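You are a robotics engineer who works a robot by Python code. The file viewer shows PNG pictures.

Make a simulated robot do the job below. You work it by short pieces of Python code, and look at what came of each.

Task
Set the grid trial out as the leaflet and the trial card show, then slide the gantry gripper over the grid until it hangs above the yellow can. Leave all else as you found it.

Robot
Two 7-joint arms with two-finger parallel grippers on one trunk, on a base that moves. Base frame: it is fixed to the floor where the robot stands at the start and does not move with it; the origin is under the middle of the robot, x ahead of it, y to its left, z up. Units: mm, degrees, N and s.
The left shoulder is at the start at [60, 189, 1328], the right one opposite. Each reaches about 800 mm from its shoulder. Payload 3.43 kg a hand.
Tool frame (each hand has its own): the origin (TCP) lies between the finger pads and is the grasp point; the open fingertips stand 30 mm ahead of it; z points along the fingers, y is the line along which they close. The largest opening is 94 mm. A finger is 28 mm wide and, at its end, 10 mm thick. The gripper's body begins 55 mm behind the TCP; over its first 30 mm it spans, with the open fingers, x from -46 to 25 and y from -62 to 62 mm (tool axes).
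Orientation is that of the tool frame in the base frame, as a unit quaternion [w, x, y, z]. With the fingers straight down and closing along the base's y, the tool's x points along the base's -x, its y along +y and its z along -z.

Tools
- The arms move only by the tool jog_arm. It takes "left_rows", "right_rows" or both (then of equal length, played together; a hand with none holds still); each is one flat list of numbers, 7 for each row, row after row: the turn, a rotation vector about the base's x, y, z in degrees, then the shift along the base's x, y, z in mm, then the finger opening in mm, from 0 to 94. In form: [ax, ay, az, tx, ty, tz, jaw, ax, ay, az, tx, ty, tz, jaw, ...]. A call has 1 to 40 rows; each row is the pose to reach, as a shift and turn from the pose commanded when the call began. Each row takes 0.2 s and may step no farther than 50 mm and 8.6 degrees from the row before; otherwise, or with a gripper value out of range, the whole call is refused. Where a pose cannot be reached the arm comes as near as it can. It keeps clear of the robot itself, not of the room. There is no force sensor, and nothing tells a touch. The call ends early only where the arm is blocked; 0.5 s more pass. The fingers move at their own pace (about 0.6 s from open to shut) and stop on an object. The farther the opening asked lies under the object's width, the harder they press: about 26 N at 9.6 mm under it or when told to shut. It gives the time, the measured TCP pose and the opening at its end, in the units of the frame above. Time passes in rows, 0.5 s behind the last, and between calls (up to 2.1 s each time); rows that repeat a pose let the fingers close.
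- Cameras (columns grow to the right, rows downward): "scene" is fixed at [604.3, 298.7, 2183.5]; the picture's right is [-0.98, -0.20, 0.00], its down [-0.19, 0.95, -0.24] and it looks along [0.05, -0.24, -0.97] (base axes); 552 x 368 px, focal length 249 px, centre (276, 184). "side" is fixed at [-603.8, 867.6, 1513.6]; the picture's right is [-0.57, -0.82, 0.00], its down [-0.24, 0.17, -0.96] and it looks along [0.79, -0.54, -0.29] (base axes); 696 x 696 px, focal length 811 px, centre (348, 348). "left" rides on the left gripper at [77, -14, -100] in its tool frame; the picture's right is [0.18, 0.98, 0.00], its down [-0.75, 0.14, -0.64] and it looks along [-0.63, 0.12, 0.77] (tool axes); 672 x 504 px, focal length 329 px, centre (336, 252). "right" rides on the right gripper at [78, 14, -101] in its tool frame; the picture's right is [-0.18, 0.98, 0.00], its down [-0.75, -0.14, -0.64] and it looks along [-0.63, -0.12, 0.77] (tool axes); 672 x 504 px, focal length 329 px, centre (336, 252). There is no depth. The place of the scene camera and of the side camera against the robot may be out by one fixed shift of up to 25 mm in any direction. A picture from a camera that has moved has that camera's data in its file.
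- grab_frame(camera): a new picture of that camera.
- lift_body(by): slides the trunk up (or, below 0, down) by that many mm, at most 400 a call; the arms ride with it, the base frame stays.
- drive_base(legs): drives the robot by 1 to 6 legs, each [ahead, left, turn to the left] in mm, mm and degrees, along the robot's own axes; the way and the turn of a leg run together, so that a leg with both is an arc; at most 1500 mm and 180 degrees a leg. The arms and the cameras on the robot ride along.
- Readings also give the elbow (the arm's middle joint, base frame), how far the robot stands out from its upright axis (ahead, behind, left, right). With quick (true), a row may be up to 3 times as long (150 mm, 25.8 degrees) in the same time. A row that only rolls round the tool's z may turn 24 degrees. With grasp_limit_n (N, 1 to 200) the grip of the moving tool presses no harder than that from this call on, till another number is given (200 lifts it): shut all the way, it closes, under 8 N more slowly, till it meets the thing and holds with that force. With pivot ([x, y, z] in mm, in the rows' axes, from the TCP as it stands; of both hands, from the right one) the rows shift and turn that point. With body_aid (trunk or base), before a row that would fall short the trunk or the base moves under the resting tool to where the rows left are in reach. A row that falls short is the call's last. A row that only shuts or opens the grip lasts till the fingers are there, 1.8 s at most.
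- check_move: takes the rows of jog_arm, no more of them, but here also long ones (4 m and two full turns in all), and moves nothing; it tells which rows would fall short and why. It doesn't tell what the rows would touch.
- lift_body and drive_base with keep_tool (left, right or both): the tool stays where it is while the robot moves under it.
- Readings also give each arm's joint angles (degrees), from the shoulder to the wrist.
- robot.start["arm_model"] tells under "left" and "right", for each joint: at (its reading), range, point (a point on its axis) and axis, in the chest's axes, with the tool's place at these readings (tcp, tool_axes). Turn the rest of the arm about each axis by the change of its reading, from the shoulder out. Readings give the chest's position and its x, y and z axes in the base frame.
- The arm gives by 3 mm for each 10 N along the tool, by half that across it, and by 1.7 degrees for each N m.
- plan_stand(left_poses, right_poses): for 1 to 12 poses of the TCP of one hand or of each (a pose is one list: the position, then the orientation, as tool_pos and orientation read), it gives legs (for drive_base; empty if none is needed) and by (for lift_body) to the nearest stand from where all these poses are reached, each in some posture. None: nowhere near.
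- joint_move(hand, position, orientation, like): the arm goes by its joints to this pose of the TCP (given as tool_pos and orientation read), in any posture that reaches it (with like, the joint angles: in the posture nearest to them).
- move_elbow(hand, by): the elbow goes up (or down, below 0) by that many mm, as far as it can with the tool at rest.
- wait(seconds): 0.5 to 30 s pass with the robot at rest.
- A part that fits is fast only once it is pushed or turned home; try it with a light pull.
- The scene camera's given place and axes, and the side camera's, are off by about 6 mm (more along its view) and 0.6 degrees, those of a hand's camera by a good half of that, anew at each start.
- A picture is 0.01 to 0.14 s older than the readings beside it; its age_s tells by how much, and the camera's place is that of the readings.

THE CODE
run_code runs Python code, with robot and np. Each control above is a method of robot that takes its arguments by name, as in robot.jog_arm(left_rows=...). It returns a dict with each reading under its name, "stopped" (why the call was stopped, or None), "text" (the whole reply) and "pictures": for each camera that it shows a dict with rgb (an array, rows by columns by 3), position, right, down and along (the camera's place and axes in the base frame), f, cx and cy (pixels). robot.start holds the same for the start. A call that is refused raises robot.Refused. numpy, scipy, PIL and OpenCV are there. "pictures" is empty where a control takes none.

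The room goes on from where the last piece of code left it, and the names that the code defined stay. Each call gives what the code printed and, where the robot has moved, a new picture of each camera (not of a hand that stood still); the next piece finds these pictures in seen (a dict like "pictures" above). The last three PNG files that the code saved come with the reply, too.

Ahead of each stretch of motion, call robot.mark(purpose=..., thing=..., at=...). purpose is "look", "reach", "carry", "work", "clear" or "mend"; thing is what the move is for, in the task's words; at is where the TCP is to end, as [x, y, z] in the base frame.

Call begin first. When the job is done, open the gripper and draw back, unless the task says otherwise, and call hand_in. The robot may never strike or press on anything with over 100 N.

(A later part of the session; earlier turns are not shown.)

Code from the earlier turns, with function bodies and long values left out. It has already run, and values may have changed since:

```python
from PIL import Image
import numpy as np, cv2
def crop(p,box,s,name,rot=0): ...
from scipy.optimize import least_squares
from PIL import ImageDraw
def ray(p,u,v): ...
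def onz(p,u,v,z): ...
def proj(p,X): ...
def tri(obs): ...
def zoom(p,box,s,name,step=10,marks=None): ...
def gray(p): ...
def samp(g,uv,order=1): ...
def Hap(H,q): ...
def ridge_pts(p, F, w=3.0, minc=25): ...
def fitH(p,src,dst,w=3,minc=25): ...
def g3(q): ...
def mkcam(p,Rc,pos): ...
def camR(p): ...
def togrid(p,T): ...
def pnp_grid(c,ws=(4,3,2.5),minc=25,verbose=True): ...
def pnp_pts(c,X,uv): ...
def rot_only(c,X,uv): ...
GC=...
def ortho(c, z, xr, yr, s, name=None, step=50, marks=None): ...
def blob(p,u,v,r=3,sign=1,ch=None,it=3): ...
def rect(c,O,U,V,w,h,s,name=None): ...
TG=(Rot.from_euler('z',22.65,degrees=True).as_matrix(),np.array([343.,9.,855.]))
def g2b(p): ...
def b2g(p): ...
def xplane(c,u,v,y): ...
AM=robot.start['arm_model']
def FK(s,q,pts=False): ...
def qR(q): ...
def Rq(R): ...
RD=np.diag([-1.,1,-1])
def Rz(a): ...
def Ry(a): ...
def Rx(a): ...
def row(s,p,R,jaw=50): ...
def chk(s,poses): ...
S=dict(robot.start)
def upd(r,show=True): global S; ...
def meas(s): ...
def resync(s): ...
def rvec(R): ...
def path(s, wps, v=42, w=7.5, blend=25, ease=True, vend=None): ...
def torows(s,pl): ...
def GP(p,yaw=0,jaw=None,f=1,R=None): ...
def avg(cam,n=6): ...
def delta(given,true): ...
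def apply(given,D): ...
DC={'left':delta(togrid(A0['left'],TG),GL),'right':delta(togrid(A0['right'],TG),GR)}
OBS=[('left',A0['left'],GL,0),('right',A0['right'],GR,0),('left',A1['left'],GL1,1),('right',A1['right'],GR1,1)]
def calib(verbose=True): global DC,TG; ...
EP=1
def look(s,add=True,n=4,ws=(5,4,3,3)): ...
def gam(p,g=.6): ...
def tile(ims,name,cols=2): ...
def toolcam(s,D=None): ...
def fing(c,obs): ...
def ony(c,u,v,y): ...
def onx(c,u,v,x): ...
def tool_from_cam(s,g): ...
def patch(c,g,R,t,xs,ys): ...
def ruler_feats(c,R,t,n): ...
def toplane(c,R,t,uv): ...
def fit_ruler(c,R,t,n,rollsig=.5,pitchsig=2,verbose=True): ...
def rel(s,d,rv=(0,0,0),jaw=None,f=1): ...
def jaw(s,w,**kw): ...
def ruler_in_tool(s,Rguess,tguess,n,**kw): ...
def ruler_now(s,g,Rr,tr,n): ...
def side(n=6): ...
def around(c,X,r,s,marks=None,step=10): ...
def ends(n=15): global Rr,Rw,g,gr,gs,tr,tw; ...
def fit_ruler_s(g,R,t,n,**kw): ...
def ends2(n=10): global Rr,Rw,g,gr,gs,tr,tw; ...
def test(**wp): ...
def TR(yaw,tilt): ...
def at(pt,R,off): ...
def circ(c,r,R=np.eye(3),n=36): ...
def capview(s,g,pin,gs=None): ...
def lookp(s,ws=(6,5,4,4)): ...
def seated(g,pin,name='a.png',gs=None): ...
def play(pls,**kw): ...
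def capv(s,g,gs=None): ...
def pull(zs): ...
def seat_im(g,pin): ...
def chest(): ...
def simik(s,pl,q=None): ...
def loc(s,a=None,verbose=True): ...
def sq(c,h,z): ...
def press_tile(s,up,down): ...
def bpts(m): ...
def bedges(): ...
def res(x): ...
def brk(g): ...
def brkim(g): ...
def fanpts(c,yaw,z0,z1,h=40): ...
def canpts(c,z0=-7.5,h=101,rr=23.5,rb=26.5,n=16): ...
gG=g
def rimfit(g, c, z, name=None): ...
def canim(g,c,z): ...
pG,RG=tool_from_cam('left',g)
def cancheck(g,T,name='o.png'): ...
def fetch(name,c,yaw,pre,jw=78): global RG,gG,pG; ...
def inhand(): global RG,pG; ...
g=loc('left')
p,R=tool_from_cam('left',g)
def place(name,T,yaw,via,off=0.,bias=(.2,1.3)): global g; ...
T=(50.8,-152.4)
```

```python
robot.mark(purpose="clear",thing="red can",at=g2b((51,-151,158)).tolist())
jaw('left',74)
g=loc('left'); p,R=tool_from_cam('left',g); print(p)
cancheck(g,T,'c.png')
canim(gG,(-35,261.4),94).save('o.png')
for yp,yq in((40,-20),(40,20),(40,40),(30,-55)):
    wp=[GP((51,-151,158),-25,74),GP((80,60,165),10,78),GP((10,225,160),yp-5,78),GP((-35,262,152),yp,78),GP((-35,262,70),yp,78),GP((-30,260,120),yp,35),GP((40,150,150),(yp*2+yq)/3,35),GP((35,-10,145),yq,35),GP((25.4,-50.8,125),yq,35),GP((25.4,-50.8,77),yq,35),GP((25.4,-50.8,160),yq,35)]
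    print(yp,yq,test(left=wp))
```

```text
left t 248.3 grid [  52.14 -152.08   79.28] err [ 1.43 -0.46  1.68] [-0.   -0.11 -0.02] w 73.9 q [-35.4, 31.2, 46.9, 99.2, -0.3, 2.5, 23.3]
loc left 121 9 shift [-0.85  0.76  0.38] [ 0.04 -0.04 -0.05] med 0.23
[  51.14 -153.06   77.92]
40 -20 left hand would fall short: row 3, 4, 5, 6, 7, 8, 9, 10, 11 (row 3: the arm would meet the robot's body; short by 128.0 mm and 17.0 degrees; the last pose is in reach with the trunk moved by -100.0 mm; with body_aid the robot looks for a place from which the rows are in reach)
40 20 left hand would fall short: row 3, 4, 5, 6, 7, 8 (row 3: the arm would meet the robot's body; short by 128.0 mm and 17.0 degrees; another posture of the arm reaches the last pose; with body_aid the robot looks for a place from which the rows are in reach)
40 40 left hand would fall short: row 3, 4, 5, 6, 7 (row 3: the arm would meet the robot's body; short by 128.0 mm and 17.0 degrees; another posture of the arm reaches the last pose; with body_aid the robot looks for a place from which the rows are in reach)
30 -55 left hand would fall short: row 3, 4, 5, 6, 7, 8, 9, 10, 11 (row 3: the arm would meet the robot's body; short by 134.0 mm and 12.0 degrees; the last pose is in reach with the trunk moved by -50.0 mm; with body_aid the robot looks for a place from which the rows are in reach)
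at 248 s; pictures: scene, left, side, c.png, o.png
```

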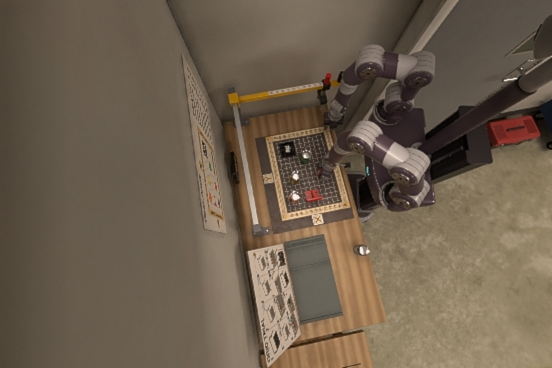

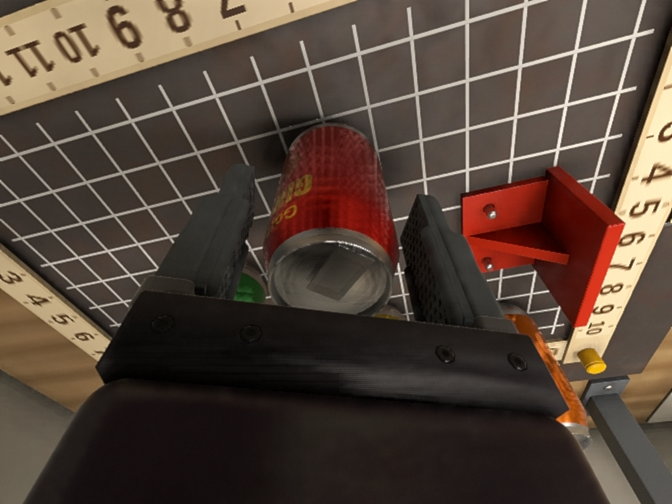

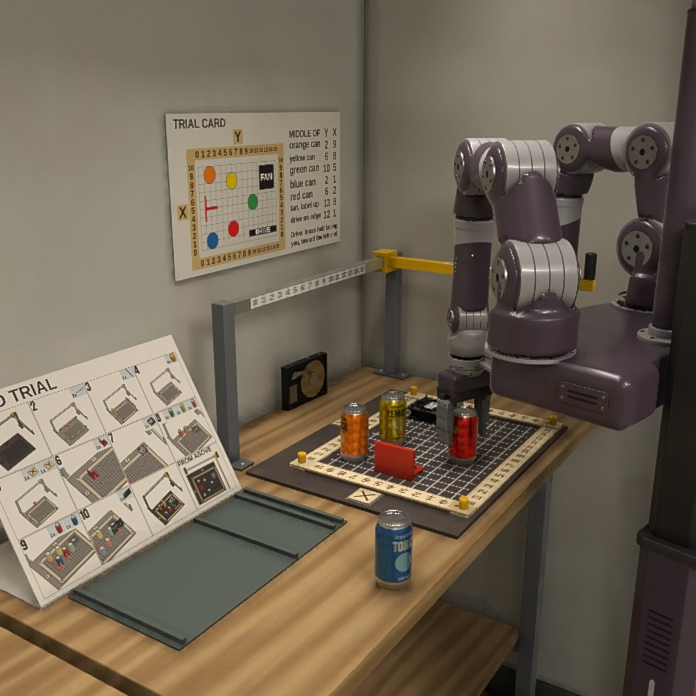

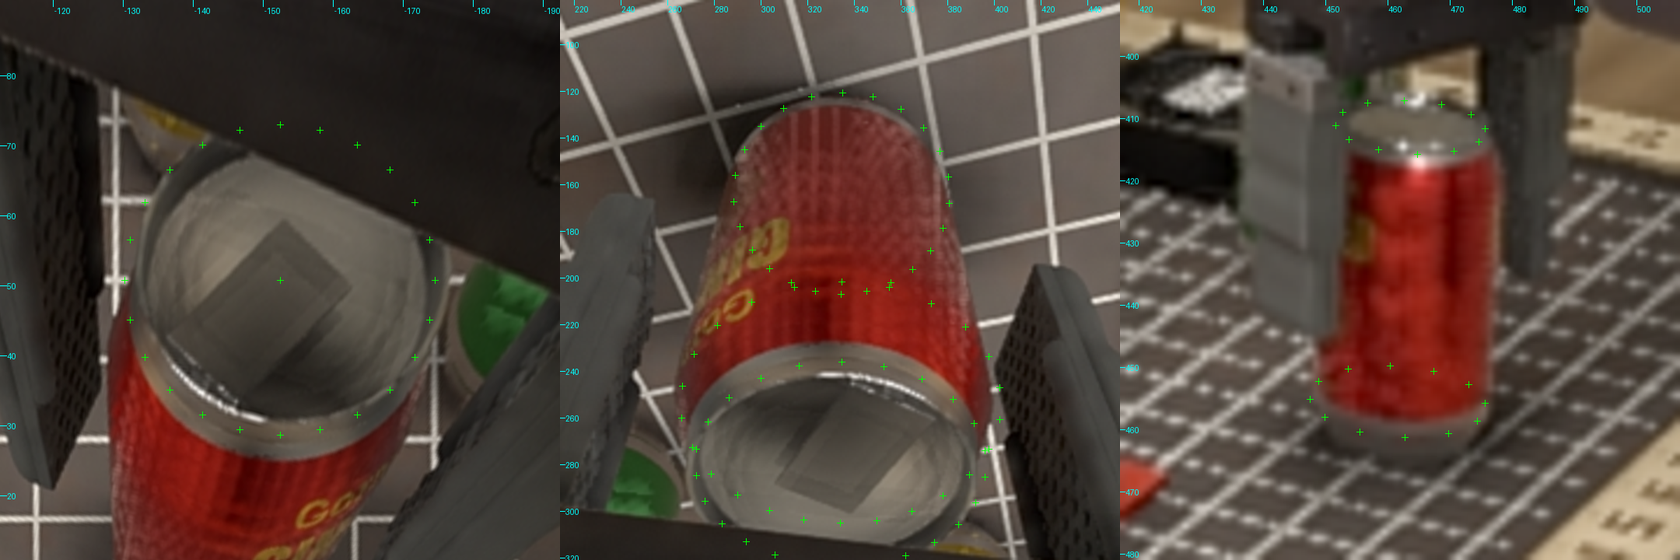

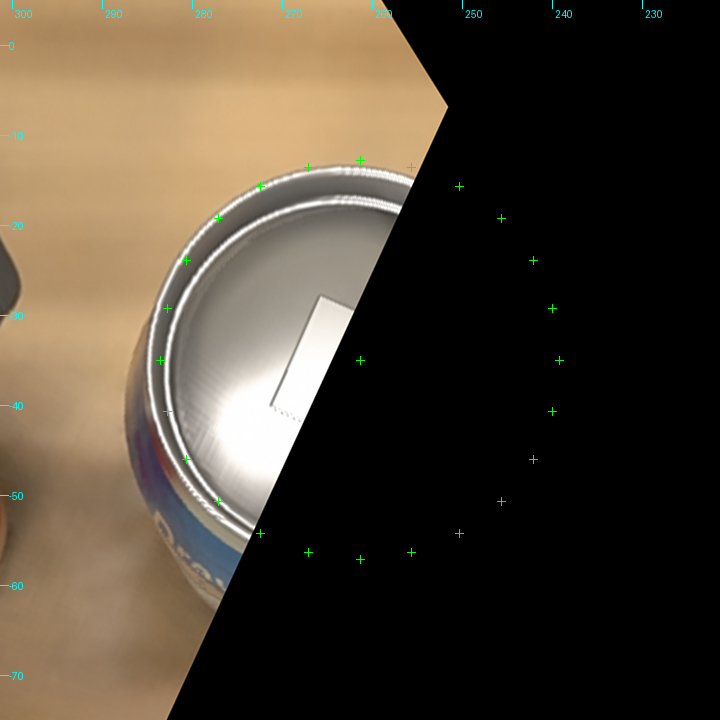

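```python
import re
def short(t):
    if 'every row' in t: return 'ok'
    m=re.search(r'row ([\d, ]+) \((.*?); short by ([\d.]+) mm and ([\d.]+)',t); return (m.group(1),m.group(2)[-22:],m.group(3),m.group(4)) if m else t
for yp in(-40,-10,20,60,100,130):
    wp=[GP((51,-151,158),-25,74),GP((130,60,165),(yp-25)/2,78),GP((60,260,160),yp,78),GP((-35.5,263,145),yp,78),GP((-35.5,263,70),yp,78)]
    print('pick',yp,short(test(left=wp)))
for yq in(-110,-80,-55,-20,20,40,70):
    wp=[GP((51,-151,158),-25,74),GP((110,-80,165),yq,78),GP((25.4,-50.8,150),yq,35),GP((25.4,-50.8,77),yq,35)]
    print('place',yq,short(test(left=wp)))
```

```text
pick -40 ok
pick -10 ok
pick 20 ok
pick 60 ok
pick 100 ok
pick 130 ok
place -110 ok
place -80 ok
place -55 ('3, 4', " meet the robot's body", '4.0', '0.0')
place -20 ('3, 4', " meet the robot's body", '16.0', '0.0')
place 20 ok
place 40 ok
place 70 ok
at 248 s; pictures: scene, side
```

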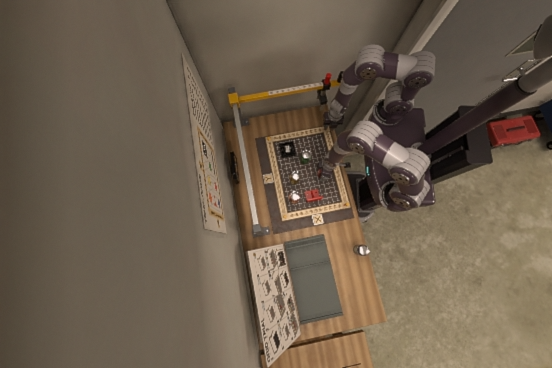

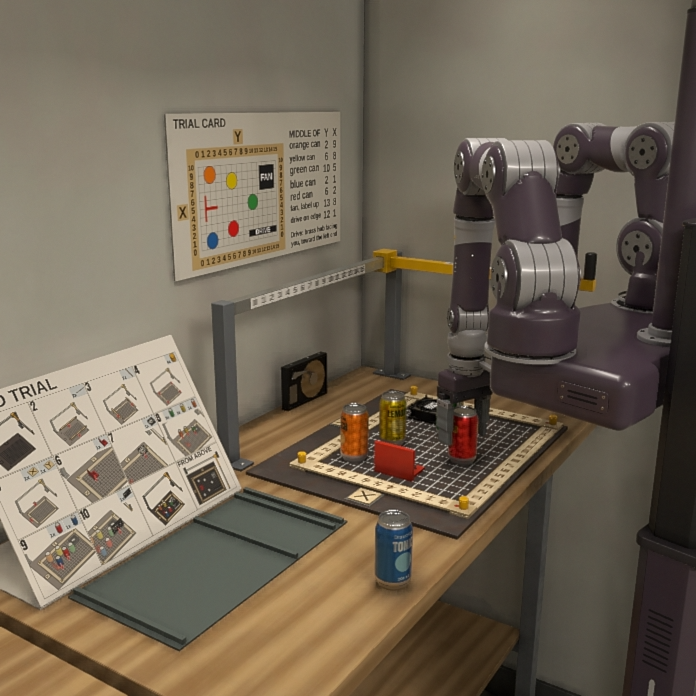

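```python
wp=[GP((51,-151,158),-25,74),GP((125,60,165),10,78),GP((60,250,160),38,78),GP((-35.5,262,152),45,78),GP((-35.5,262,70),45,78),
    GP((-28,264,118),45,35),GP((70,215,160),42,35),GP((115,70,168),40,35),GP((72,-38,168),40,35),GP((25.4,-49.5,135),40,35),GP((25.4,-49.5,77),40,35)]
t=test(left=wp);print(t)
if 'every row' in t:
    fetch('blue',(-35.5,262),45,[((125,60,165),10),((60,250,160),38)])
```

```text
every row is in reach
left t 253.2 grid [-38.17 260.45  70.67] err [-1.86 -2.47  0.67] [-0.07  0.1  -0.02] w 77.7 q [73.9, 24.2, 57.6, 106.7, -0.4, -8.5, -16.0]
[-39.46 260.83  69.38]
at 253 s; pictures: scene, left, side, o.png
```

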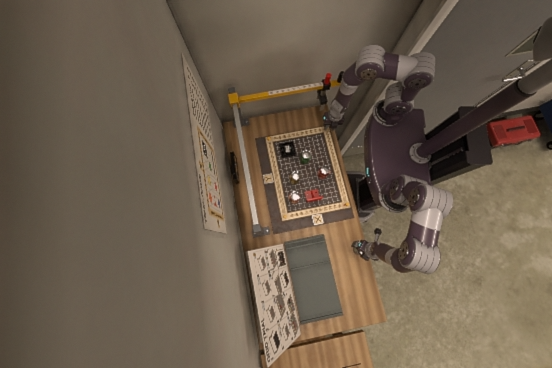

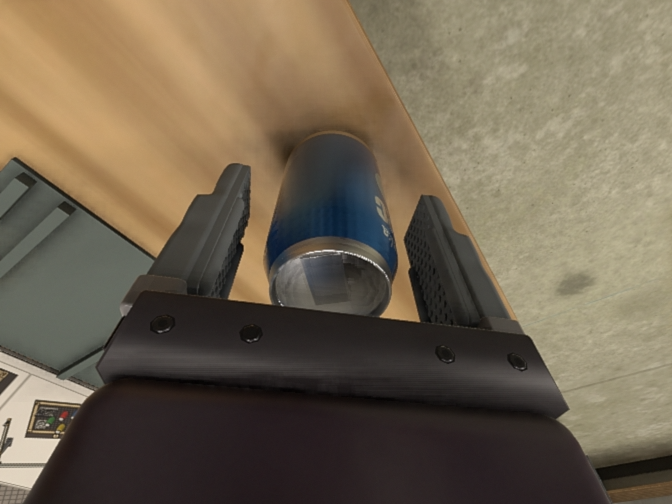

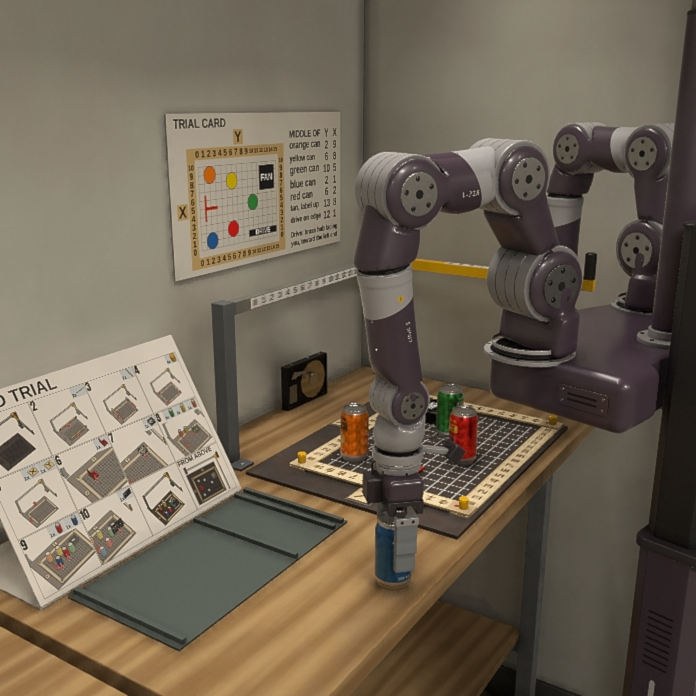

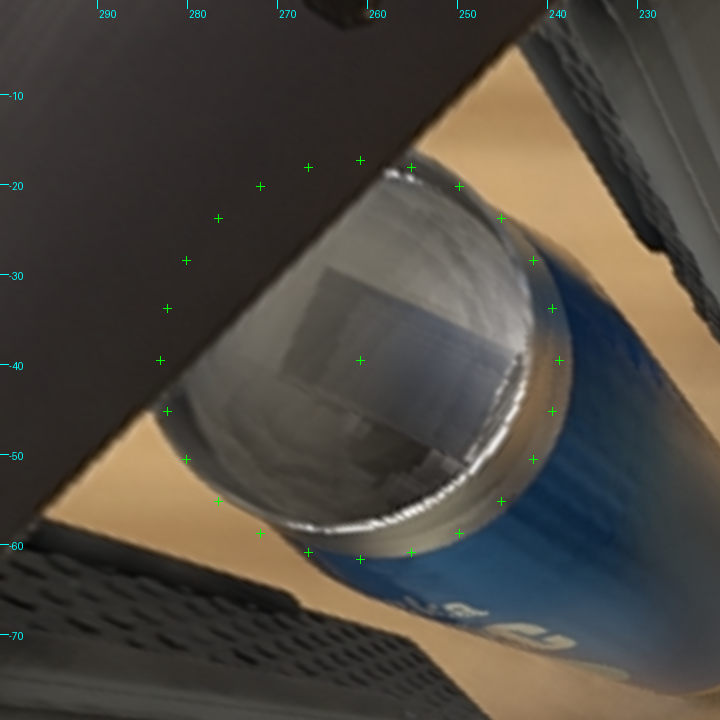

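```python
play({'left':[rel('left',(1.8,1.3,0),jaw=62)[:3],rel('left',(1.8,1.3,0),jaw=35)[:3],rel('left',(1.8,1.3,0),jaw=35)[:3]]})
inhand()
```

```text
left t 254.1 grid [-36.27 262.14  69.87] err [-1.91 -2.07 -0.13] [-0.16  0.03 -0.18] w 52.7 q [73.4, 24.5, 57.3, 106.3, 0.1, -7.9, -16.1]
[-35.74 261.45  69.64]
at 254 s; pictures: scene, left, side, o.png
```

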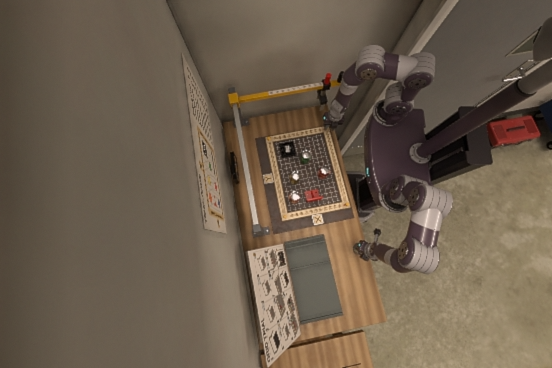

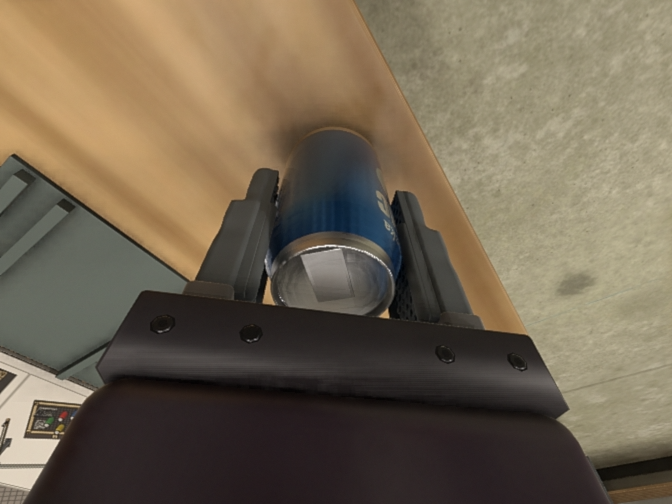

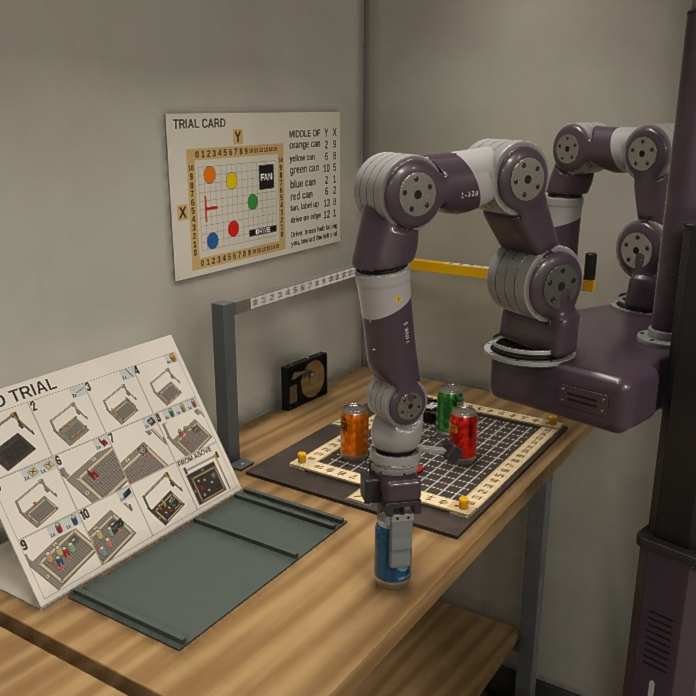

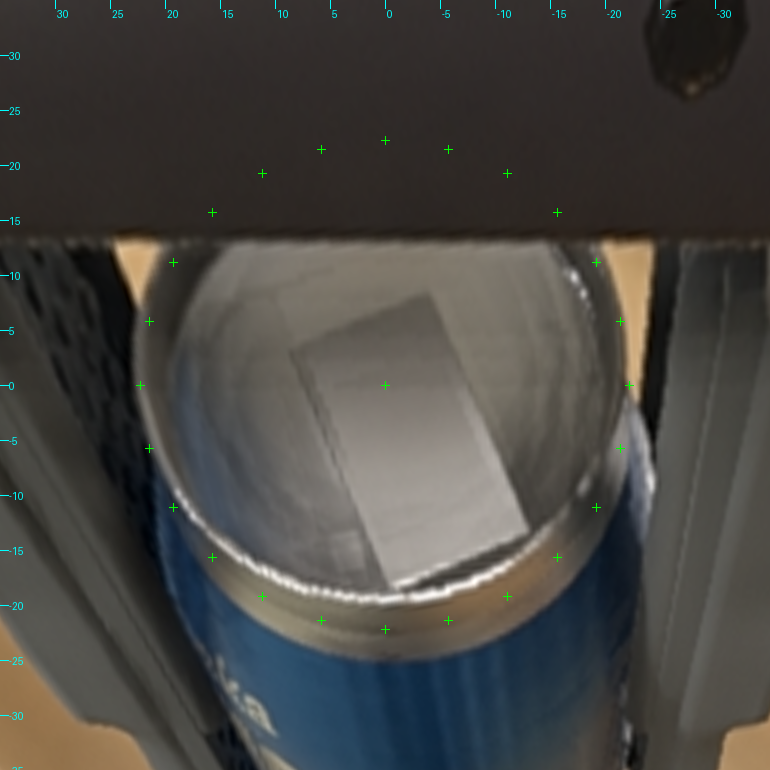

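```python
T=(25.4,-50.8)
place('blue',T,40,[((-28,264,118),45),((70,215,160),42),((115,70,168),40),((72,-38,168),40)],off=1.5,bias=(.8,2.0))
```

```text
left t 258.3 grid [ 25.64 -48.35  77.48] err [-0.01  1.53  0.64] [ 0.06 -0.1   0.08] w 52.8 q [-21.7, 18.6, 61.8, 108.7, -0.3, -9.1, 74.6]
loc left 59 8 shift [ 0.2   0.24 -0.32] [ 0.06 -0.03  0.06] med 0.39
[ 24.59 -50.26  77.42] [ 0.02  0.09 40.18] contact z 77.14096754917149
at 258 s; pictures: scene, left, side, o.png
```

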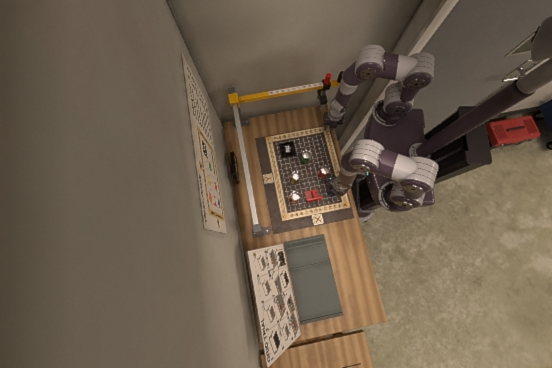

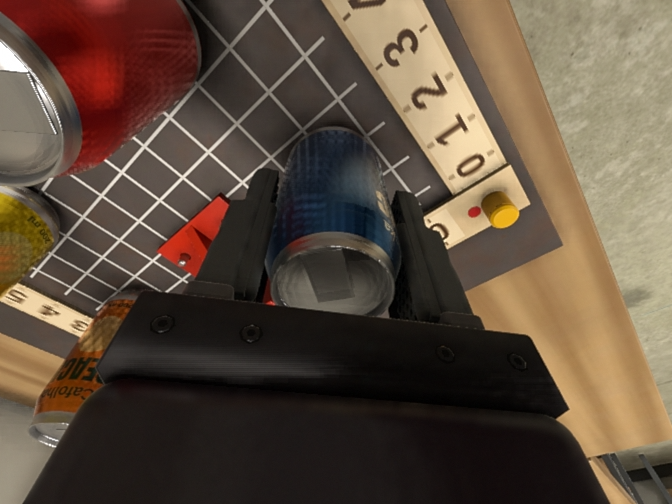

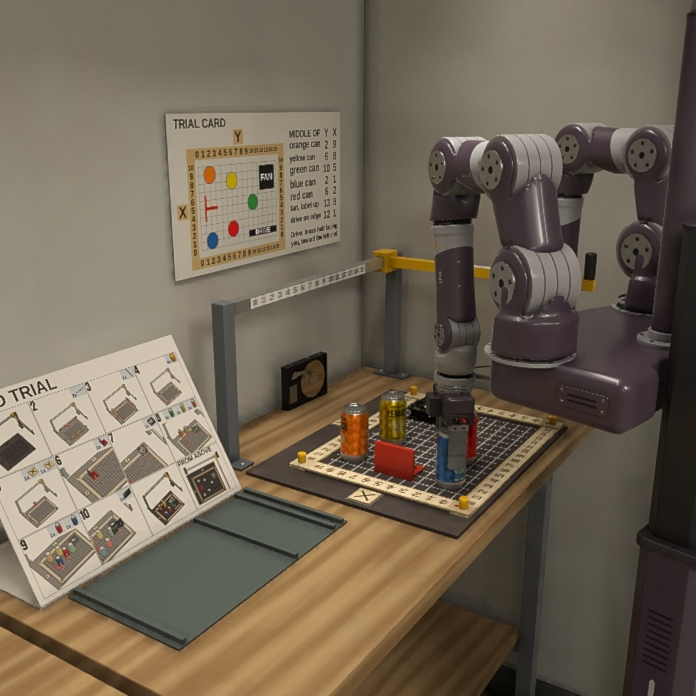

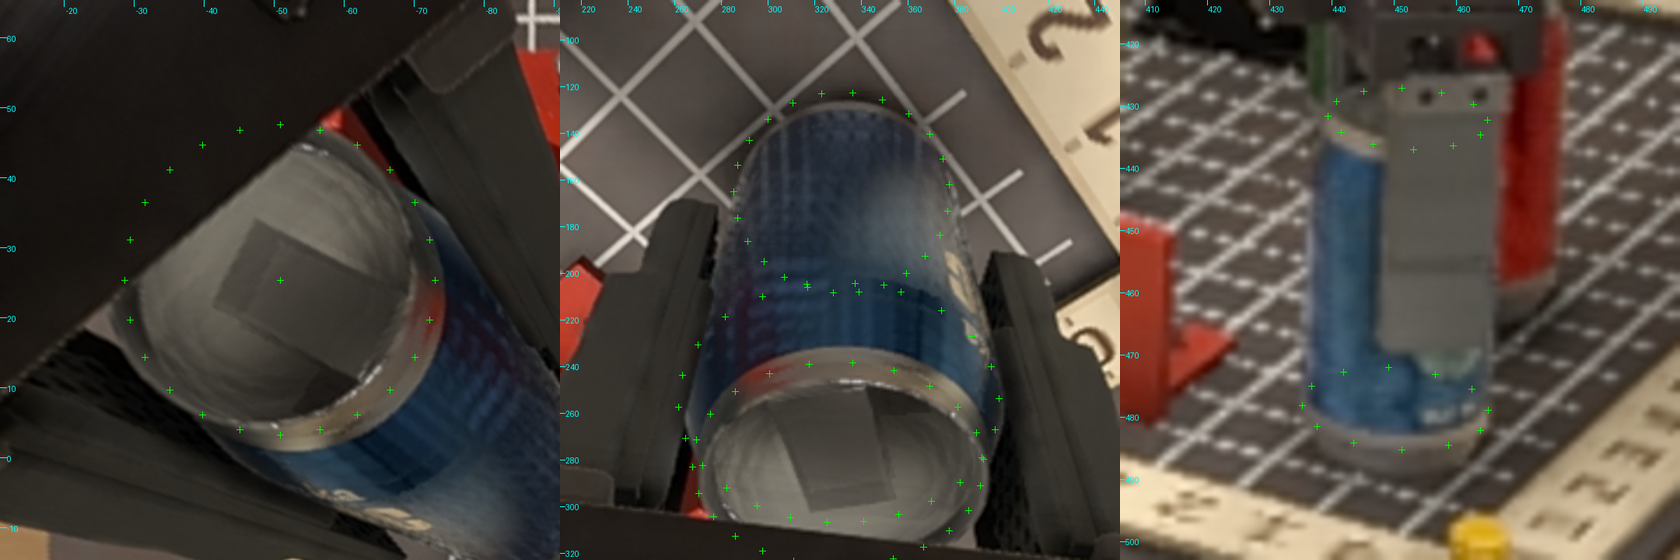

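```python
robot.mark(purpose="clear",thing="blue can",at=g2b((26,-49,158)).tolist())
jaw('left',72)
sd=side(16); sc=mkcam(avg('scene',16),camR(GC),GC['position'])
i1=zoom(gam(sd,.6),(270,340,340,420),11,None,10)
i2=zoom(gam(sc,.7),(215,135,255,195),14,None,10)
tile([i1,i2],'d.png')
zoom(sd,(165,105,345,285),5,'k.png',50)
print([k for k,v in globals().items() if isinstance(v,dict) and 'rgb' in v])
import os;print(os.listdir('.'))
```

```text
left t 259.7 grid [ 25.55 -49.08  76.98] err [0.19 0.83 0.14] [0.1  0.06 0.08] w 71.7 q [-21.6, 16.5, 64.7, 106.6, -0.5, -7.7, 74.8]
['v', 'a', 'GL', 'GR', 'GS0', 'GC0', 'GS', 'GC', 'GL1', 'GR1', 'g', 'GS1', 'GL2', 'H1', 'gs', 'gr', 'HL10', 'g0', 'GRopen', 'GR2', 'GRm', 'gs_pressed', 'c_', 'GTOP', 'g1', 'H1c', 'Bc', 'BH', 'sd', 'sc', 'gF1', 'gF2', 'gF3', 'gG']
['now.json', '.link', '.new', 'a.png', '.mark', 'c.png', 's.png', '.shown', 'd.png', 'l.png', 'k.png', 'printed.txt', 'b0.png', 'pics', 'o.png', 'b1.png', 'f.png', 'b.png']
at 260 s; pictures: scene, left, side, d.png, k.png
```

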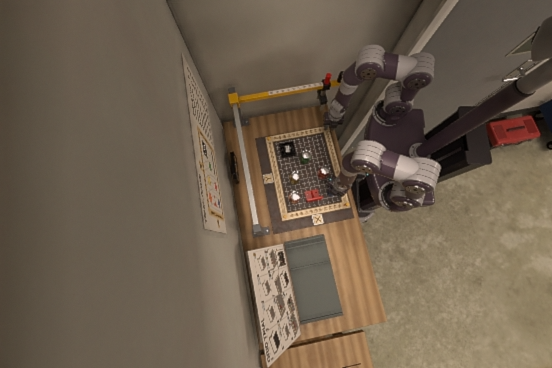

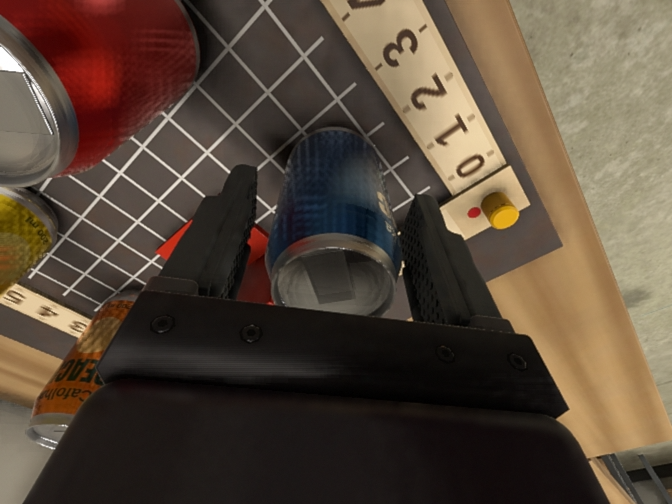

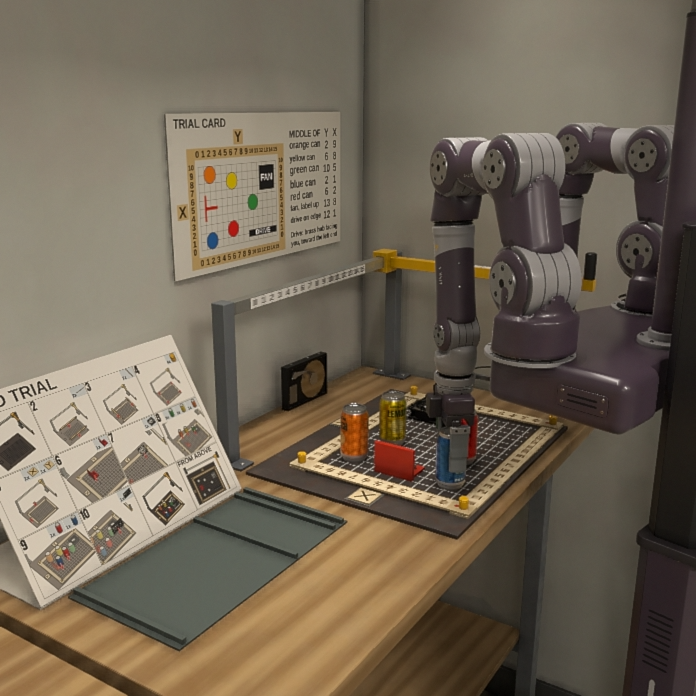

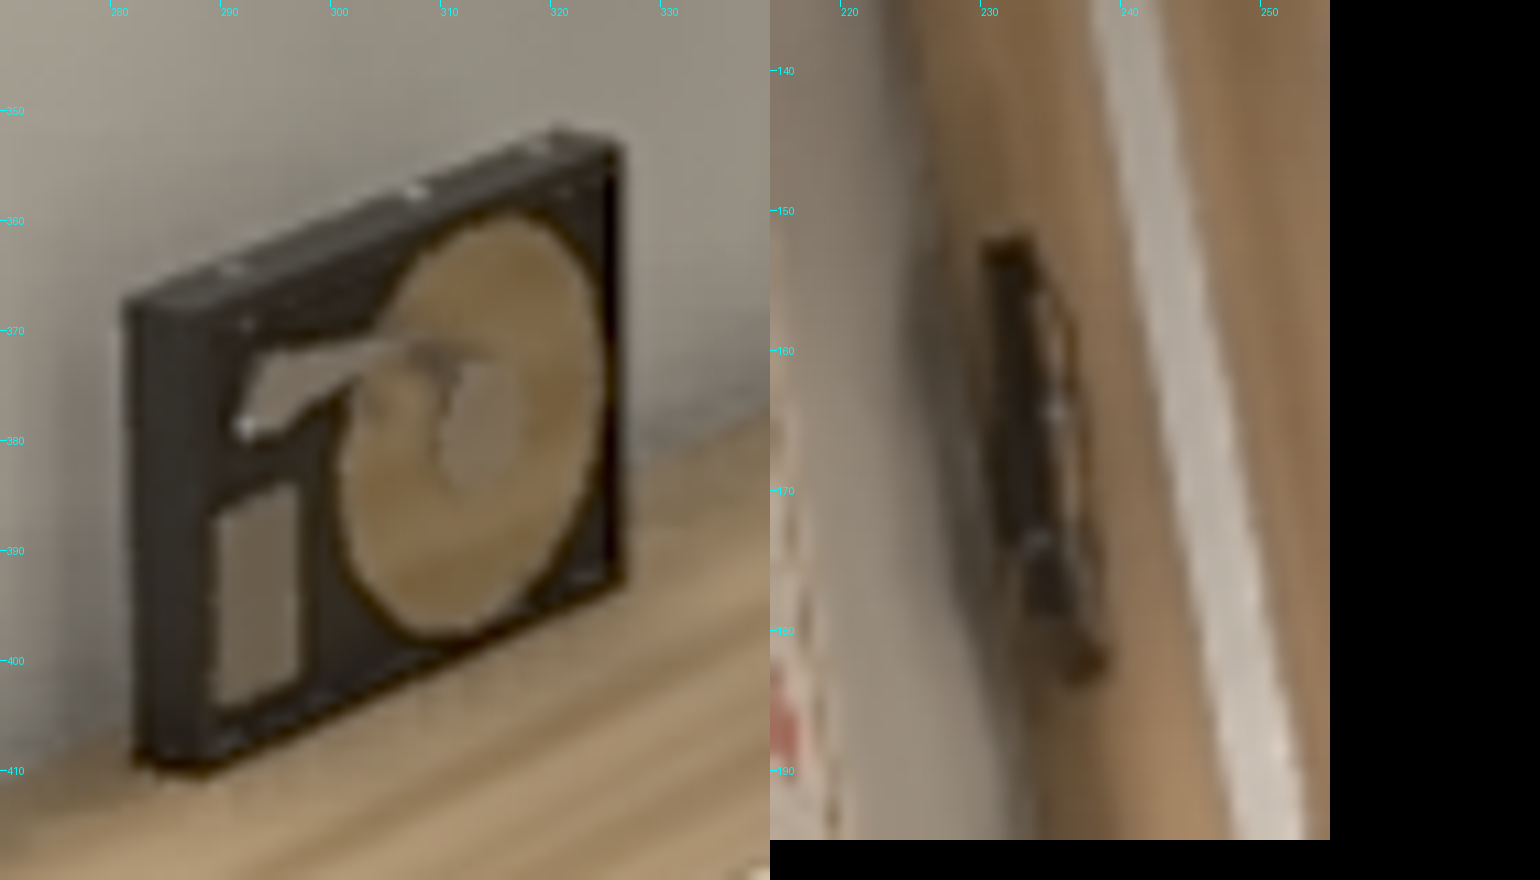

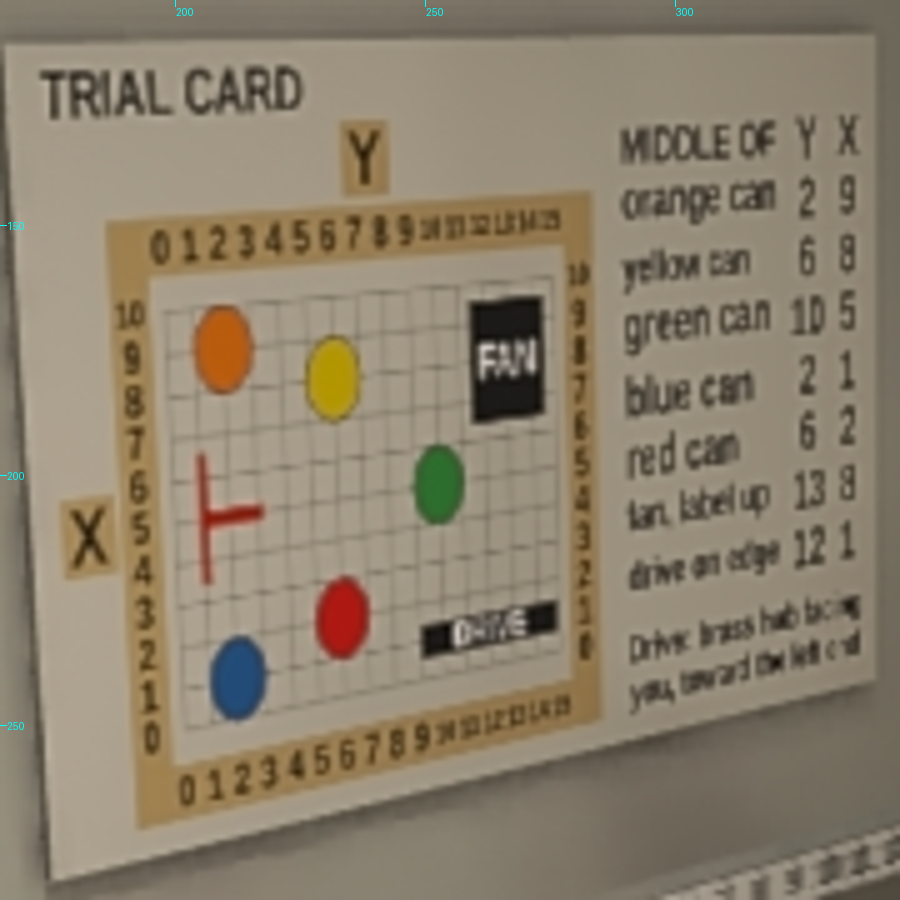

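```python
def dpts(x):
    cx,cy,yw,L,H,Tk=x
    return {(a,b,c):Rz(yw)@[a*Tk/2,b*L/2,0]+[cx,cy,-7.5+c*H] for a in(-1,1) for b in(-1,1) for c in(0,1)}
obsD=[(sd,(1,1,1),(281.2,367.1)),(sd,(-1,1,1),(288.2,368.4)),(sd,(-1,-1,1),(326.9,353.2)),(sd,(1,-1,1),(320.9,351.5)),(sd,(-1,1,0),(288.8,411.1)),(sd,(1,1,0),(282.2,410)),(sd,(-1,-1,0),(326.9,393)),
 (sc,(1,-1,1),(230,152.1)),(sc,(-1,-1,1),(233.6,151.8)),(sc,(-1,1,0),(239.3,183.0))]
def rs(x):
    P=dpts(x);return np.concatenate([proj(c,P[k])-uv for c,k,uv in obsD])
so=least_squares(rs,[495,-260,-5,146,101,20]);XD=so.x;print(XD,so.fun.round(1))
for k,v in dpts(XD).items(): print(k,v)
for s in('left','right'):
    print(s,np.array(AM[s]['range']).tolist())
    print(np.array(AM[s]['point']),np.array(AM[s]['axis']),AM[s]['tcp'],AM[s]['at'])
print(S['stands out'],S['trunk travel left (down, up)'],S['chest position'],b2g(np.array(S['chest position'])),S['robot x, y, heading'])
print(len(OBS),os.listdir('pics')[:10],len(os.listdir('pics')))
Image.fromarray(avg('right',4)['rgb']).save('a.png')
```

```text
[ 499.61 -270.89   -2.56  143.57  100.23   18.33] [ 0.2 -0.  -0.3  0.2  0.1 -0.2 -0.2  0.1 -0.1  0.2  0.2 -0.5  0.3  0.4 -0.2  0.1 -0.2 -0.1  0.2  0.1]
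(-1, -1, 0) [ 487.24 -342.2    -7.5 ]
(-1, -1, 1) [ 487.24 -342.2    92.73]
(-1, 1, 0) [ 493.66 -198.77   -7.5 ]
(-1, 1, 1) [ 493.66 -198.77   92.73]
(1, -1, 0) [ 505.55 -343.02   -7.5 ]
(1, -1, 1) [ 505.55 -343.02   92.73]
(1, 1, 0) [ 511.97 -199.59   -7.5 ]
(1, 1, 1) [ 511.97 -199.59   92.73]
left [[-129.0, 129.0], [-18.0, 155.0], [-26.0, 95.0], [2.0, 147.0], [-164.0, 164.0], [-115.0, 55.0], [-172.0, 172.0]]
[[ 59.5 189.9 -99.7]
 [ 59.4 190.    0.3]
 [ 80.7 166.8 155.9]
 [127.2 116.2 303.1]
 [186.7  51.3 272.2]
 [280.3 -50.7 151.2]
 [280.4 -50.8  81.2]] [[-0.    0.    1.  ]
 [ 0.74  0.68 -0.  ]
 [ 0.74  0.68 -0.  ]
 [ 0.74  0.68 -0.  ]
 [-0.51  0.55  0.66]
 [ 0.74  0.68 -0.  ]
 [-0.    0.    1.  ]] [280.5, -51.1, -53.8] [-47.46, 11.5, 1.26, 118.46, 0.01, 48.7, 47.44]
right [[-129.0, 129.0], [-18.0, 155.0], [-26.0, 95.0], [2.0, 147.0], [-164.0, 164.0], [-115.0, 55.0], [-172.0, 172.0]]
[[  59.5 -187.8  -99.4]
 [  59.4 -187.7    0.6]
 [  40.6 -175.1  157.7]
 [  79.  -200.5  313.6]
 [ 150.4 -247.8  276.9]
 [ 258.8 -319.6  146.7]
 [ 258.8 -319.7   76.7]] [[ 0.   -0.   -1.  ]
 [ 0.55  0.83 -0.  ]
 [ 0.55  0.83 -0.  ]
 [ 0.55  0.83 -0.  ]
 [ 0.59 -0.39 -0.71]
 [ 0.55  0.83 -0.  ]
 [ 0.   -0.   -1.  ]] [258.8, -319.8, -58.3] [33.51, -8.13, 12.28, 130.93, -0.01, 44.92, -33.51]
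[333.0, 265.0, 273.0, 331.0] [-844.0, 146.0] [154.3, -180.1, 1269.8] [-244.36 -106.36  413.29] [157.0, -178.6, 10.2]
24 ['213_right.png', '946_side.json', '986_left.png', '136_right.png', '753_left.json', '932_side.png', '1183_right.png', '001_scene.png', '371_right.json', '643_side.png'] 2472
at 260 s; pictures: a.png
```

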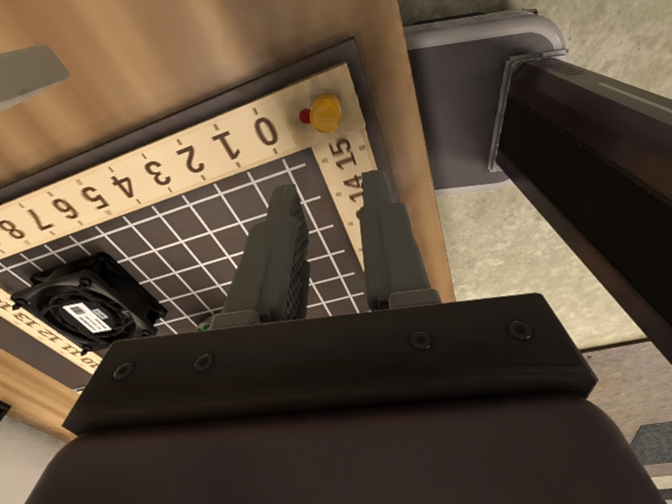

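```python
import json,glob
fs=sorted(glob.glob('pics/*.json'),key=lambda f:int(os.path.basename(f).split('_')[0]))
print(open(fs[-1]).read()[:800])
hs=[f for f in fs if 'left' in f or 'right' in f]
print(len(hs))
print(EP, [ (o[0],o[3]) for o in OBS])
```

```text
{"position": [460.7, -433.4, 1055.7], "right": [-0.9991, -0.0405, -0.0035], "down": [-0.0334, 0.7649, 0.6433], "along": [-0.0233, 0.6429, -0.7656], "f": 328.8, "cx": 336.0, "cy": 252.0, "age_s": 0.028}
714
1 [('left', 0), ('right', 0), ('left', 1), ('right', 1), ('left', 1), ('left', 1), ('right', 1), ('left', 1), ('left', 1), ('left', 1), ('left', 1), ('left', 1), ('left', 1), ('left', 1), ('left', 1), ('left', 1), ('left', 1), ('left', 1), ('left', 1), ('left', 1), ('right', 1), ('right', 1), ('left', 1), ('right', 1)]
at 260 s; pictures: none, as the robot has not moved
```

```python
def loadpic(f):
    j=json.load(open(f));s=f.split('_')[-1].split('.')[0]
    p={k:(np.array(v,float) if isinstance(v,list) else v) for k,v in j.items()}
    p['rgb']=np.array(Image.open(f.replace('.json','.png')).convert('RGB'));p['fl']=p['rgb'].astype(float)
    return s,apply(togrid(p,TG),DC[s])
DP=np.array(list(dpts(XD).values()))
cands=[];last=None
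for f in hs:
    j=json.load(open(f));s=f.split('_')[-1].split('.')[0]
    p={k:(np.array(v,float) if isinstance(v,list) else v) for k,v in j.items()};p['rgb']=None
    g_=apply(togrid(p,TG),DC[s])
    if ((DP-g_['position'])@g_['along']).min()<30: continue
    uv=proj(g_,DP)
    vis=(uv[:,0]>0)&(uv[:,0]<672)&(uv[:,1]>0)&(uv[:,1]<504)&((uv[:,1]<290)|(uv[:,0]<90)|(uv[:,0]>580))
    if vis.sum()>=3:
        key=(s,tuple((g_['position']/15).round()))
        if key!=last: cands.append(f);print(f,g_['position'].round(),vis.sum())
        last=key
```

```text
pics/125_left.json [ 277. -108.  167.] 3
at 260 s; pictures: none, as the robot has not moved
```

```python
cands=[];last=None
for f in hs:
    j=json.load(open(f));s=f.split('_')[-1].split('.')[0]
    p={k:(np.array(v,float) if isinstance(v,list) else v) for k,v in j.items()};p['rgb']=None
    g_=apply(togrid(p,TG),DC[s])
    if ((DP-g_['position'])@g_['along']).min()<30: continue
    uv=proj(g_,DP)
    vis=(uv[:,0]>0)&(uv[:,0]<672)&(uv[:,1]>0)&(uv[:,1]<504)&((uv[:,1]<290)|(uv[:,0]<100)|(uv[:,0]>570))
    if vis.sum()>=1:
        key=(s,tuple((g_['position']/25).round()))
        if key!=last: cands.append(f);print(f,g_['position'].round(),vis.sum())
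        last=key
def boxedges(P,n=8):
    ks=list(P);o=[]
    for i,a in enumerate(ks):
        for b in ks[i+1:]:
            if sum(x!=y for x,y in zip(a,b))==1: o+=list(np.linspace(P[a],P[b],n))
    return np.array(o)
ims=[]
for f in cands[-9:]:
    s,g_=loadpic(f);im=zoom(gam(g_,.7),(0,0,672,504),.85,None,100,proj(g_,DP));ImageDraw.Draw(im).text((300,400),f);ims.append(im)
tile(ims,'a.png',3)
```

```text
pics/070_left.json [ -68. -216.  520.] 2
pics/070_right.json [-125. -353.  535.] 2
pics/077_left.json [ -68. -216.  520.] 2
pics/083_right.json [-125. -353.  535.] 2
pics/092_left.json [  47. -134.  370.] 2
pics/125_left.json [ 277. -108.  167.] 3
pics/142_left.json [ 276. -106.  148.] 1
pics/313_left.json [ 67.  16. 164.] 2
pics/330_left.json [ 66.  14. 147.] 2
pics/552_right.json [ -68. -486.  166.] 1
pics/569_right.json [ -67. -487.  159.] 1
pics/619_left.json [469.  29. 194.] 2
pics/623_right.json [ -61. -460.  199.] 2
pics/623_left.json [469.  29. 194.] 2
pics/626_left.json [485.  32. 163.] 2
pics/635_right.json [ -61. -460.  198.] 2
pics/710_left.json [110. 159. 146.] 2
pics/714_right.json [ -61. -458.  198.] 2
pics/714_left.json [110. 159. 146.] 2
pics/721_right.json [ -61. -458.  198.] 2
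pics/724_left.json [112. 158. 142.] 2
pics/728_right.json [ -61. -458.  198.] 2
pics/730_left.json [112. 158. 142.] 2
pics/740_right.json [ -61. -458.  198.] 2
pics/743_left.json [112. 161. 141.] 2
pics/753_right.json [ -61. -458.  198.] 2
pics/772_left.json [ 250. -204.  147.] 1
pics/776_right.json [ -62. -460.  198.] 2
pics/776_left.json [ 250. -204.  147.] 1
pics/783_right.json [ -62. -460.  198.] 2
pics/783_left.json [ 256. -206.  142.] 2
pics/790_right.json [ -62. -460.  198.] 2
pics/790_left.json [ 255. -205.  139.] 1
pics/797_right.json [ -62. -460.  198.] 2
pics/797_left.json [ 255. -205.  139.] 1
pics/804_right.json [ -62. -460.  198.] 2
pics/804_left.json [ 255. -205.  141.] 1
pics/811_right.json [ -62. -460.  198.] 2
pics/814_left.json [ 255. -205.  139.] 1
pics/824_right.json [ -62. -460.  198.] 2
pics/826_left.json [ 254. -204.  140.] 1
pics/836_right.json [ -62. -460.  198.] 2
pics/836_left.json [ 254. -204.  140.] 1
pics/843_right.json [ -63. -458.  197.] 1
pics/854_left.json [ 43. -43. 195.] 2
pics/858_right.json [ -61. -460.  197.] 2
pics/867_left.json [ 42. -41. 191.] 2
pics/871_right.json [ -61. -460.  197.] 2
pics/874_left.json [ 42. -42. 178.] 2
pics/878_right.json [ -61. -460.  199.] 2
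pics/879_left.json [ 42. -42. 178.] 2
pics/901_right.json [ -61. -460.  199.] 2
pics/901_left.json [ 42. -42. 183.] 2
pics/923_right.json [ -61. -460.  199.] 2
pics/923_left.json [ 42. -42. 183.] 2
pics/931_right.json [ -62. -459.  200.] 1
pics/984_right.json [ -63. -457.  199.] 1
pics/996_right.json [ -61. -459.  199.] 2
pics/1077_left.json [148. -60. 185.] 2
pics/1087_right.json [ -62. -460.  198.] 2
pics/1087_left.json [148. -60. 185.] 2
pics/1105_right.json [ -61. -459.  200.] 2
pics/1163_right.json [ -63. -458.  199.] 1
pics/1183_right.json [ -61. -460.  198.] 2
at 260 s; pictures: a.png
```

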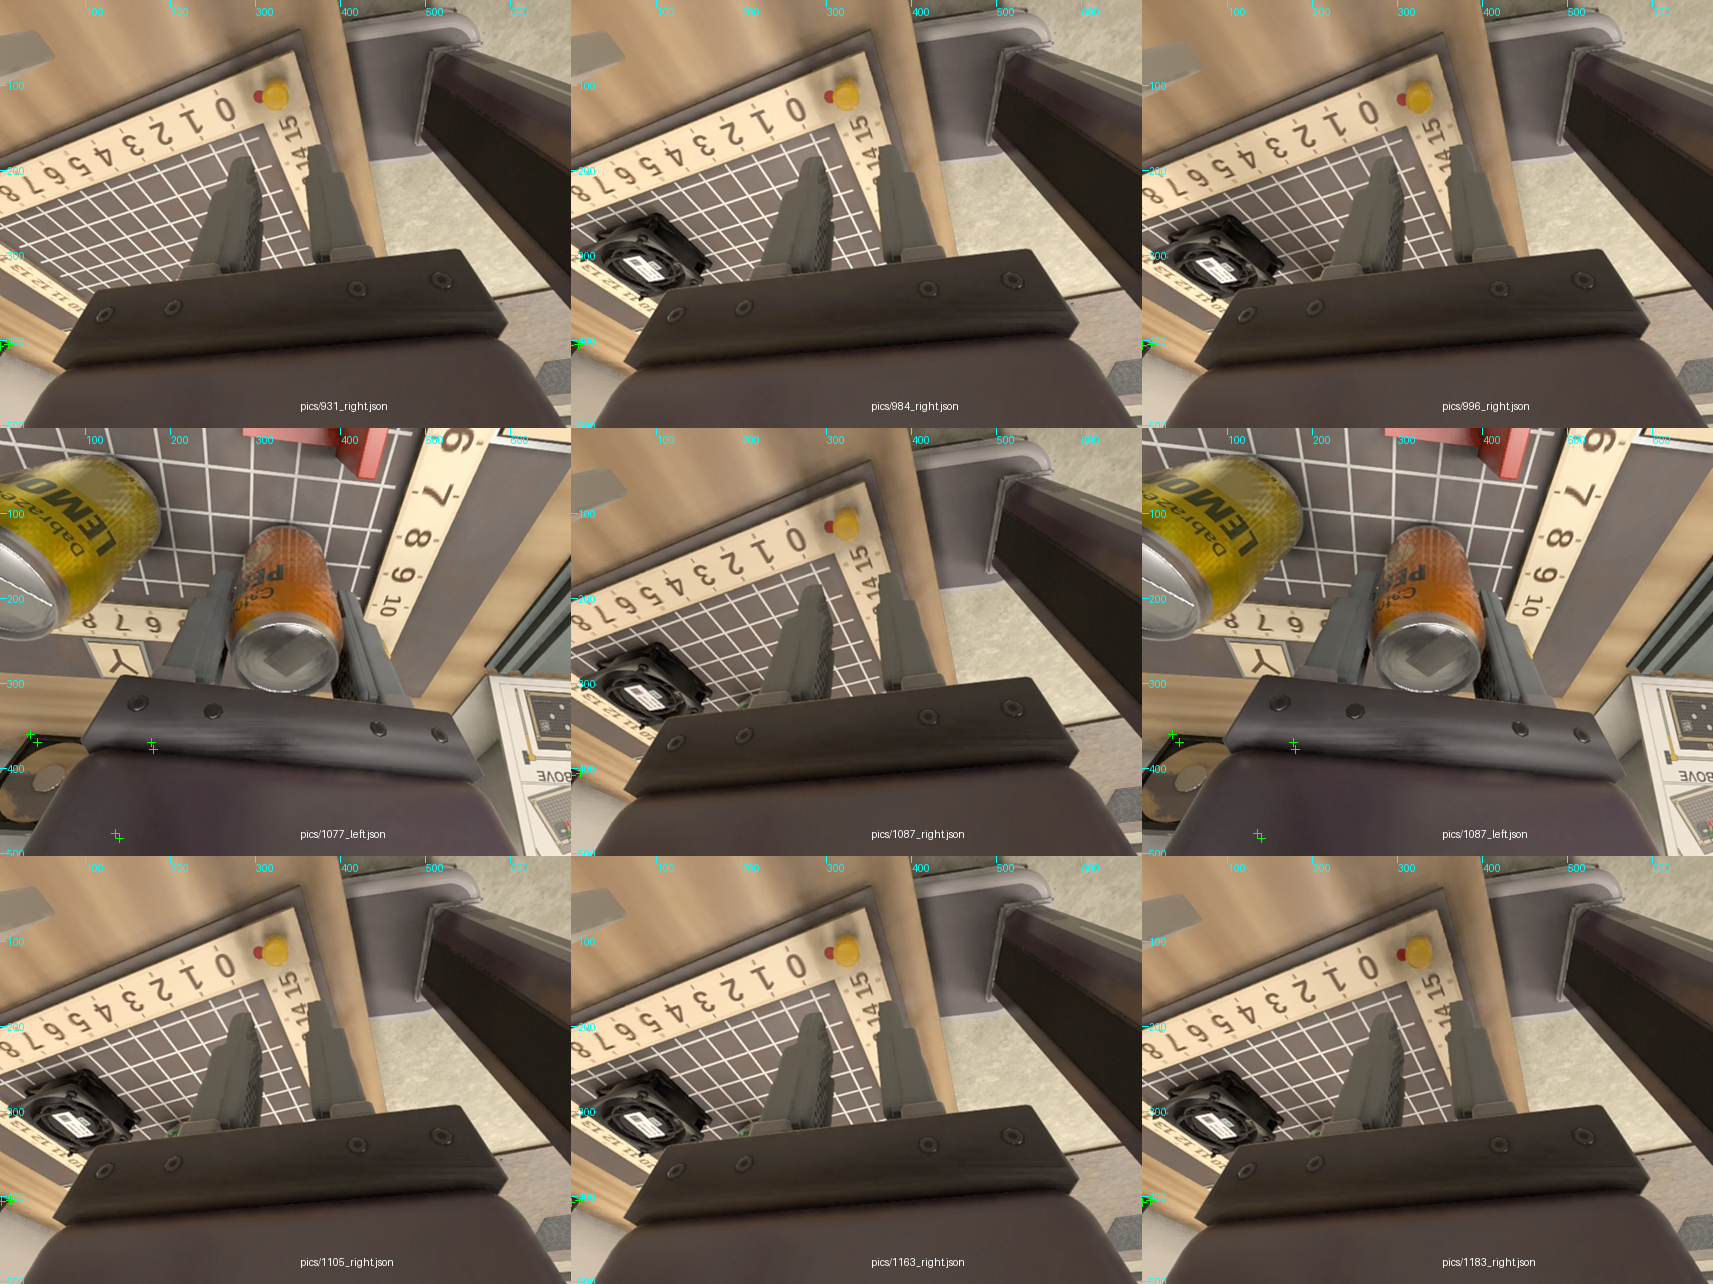

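```python
ims=[]
wall=np.array([[540,y,-7.5] for y in range(-500,300,25)])
for n in ['125_left','619_left','626_left','783_left']:
    s,g_=loadpic(f'pics/{n}.json');W=wall[((wall-g_['position'])@g_['along'])>20]
    im=zoom(gam(g_,.7),(0,0,672,504),1.3,None,50,proj(g_,np.r_[DP,W]));ImageDraw.Draw(im).text((300,500),n);ims.append(im)
tile(ims,'a.png',2)
```

```text
at 260 s; pictures: a.png
```

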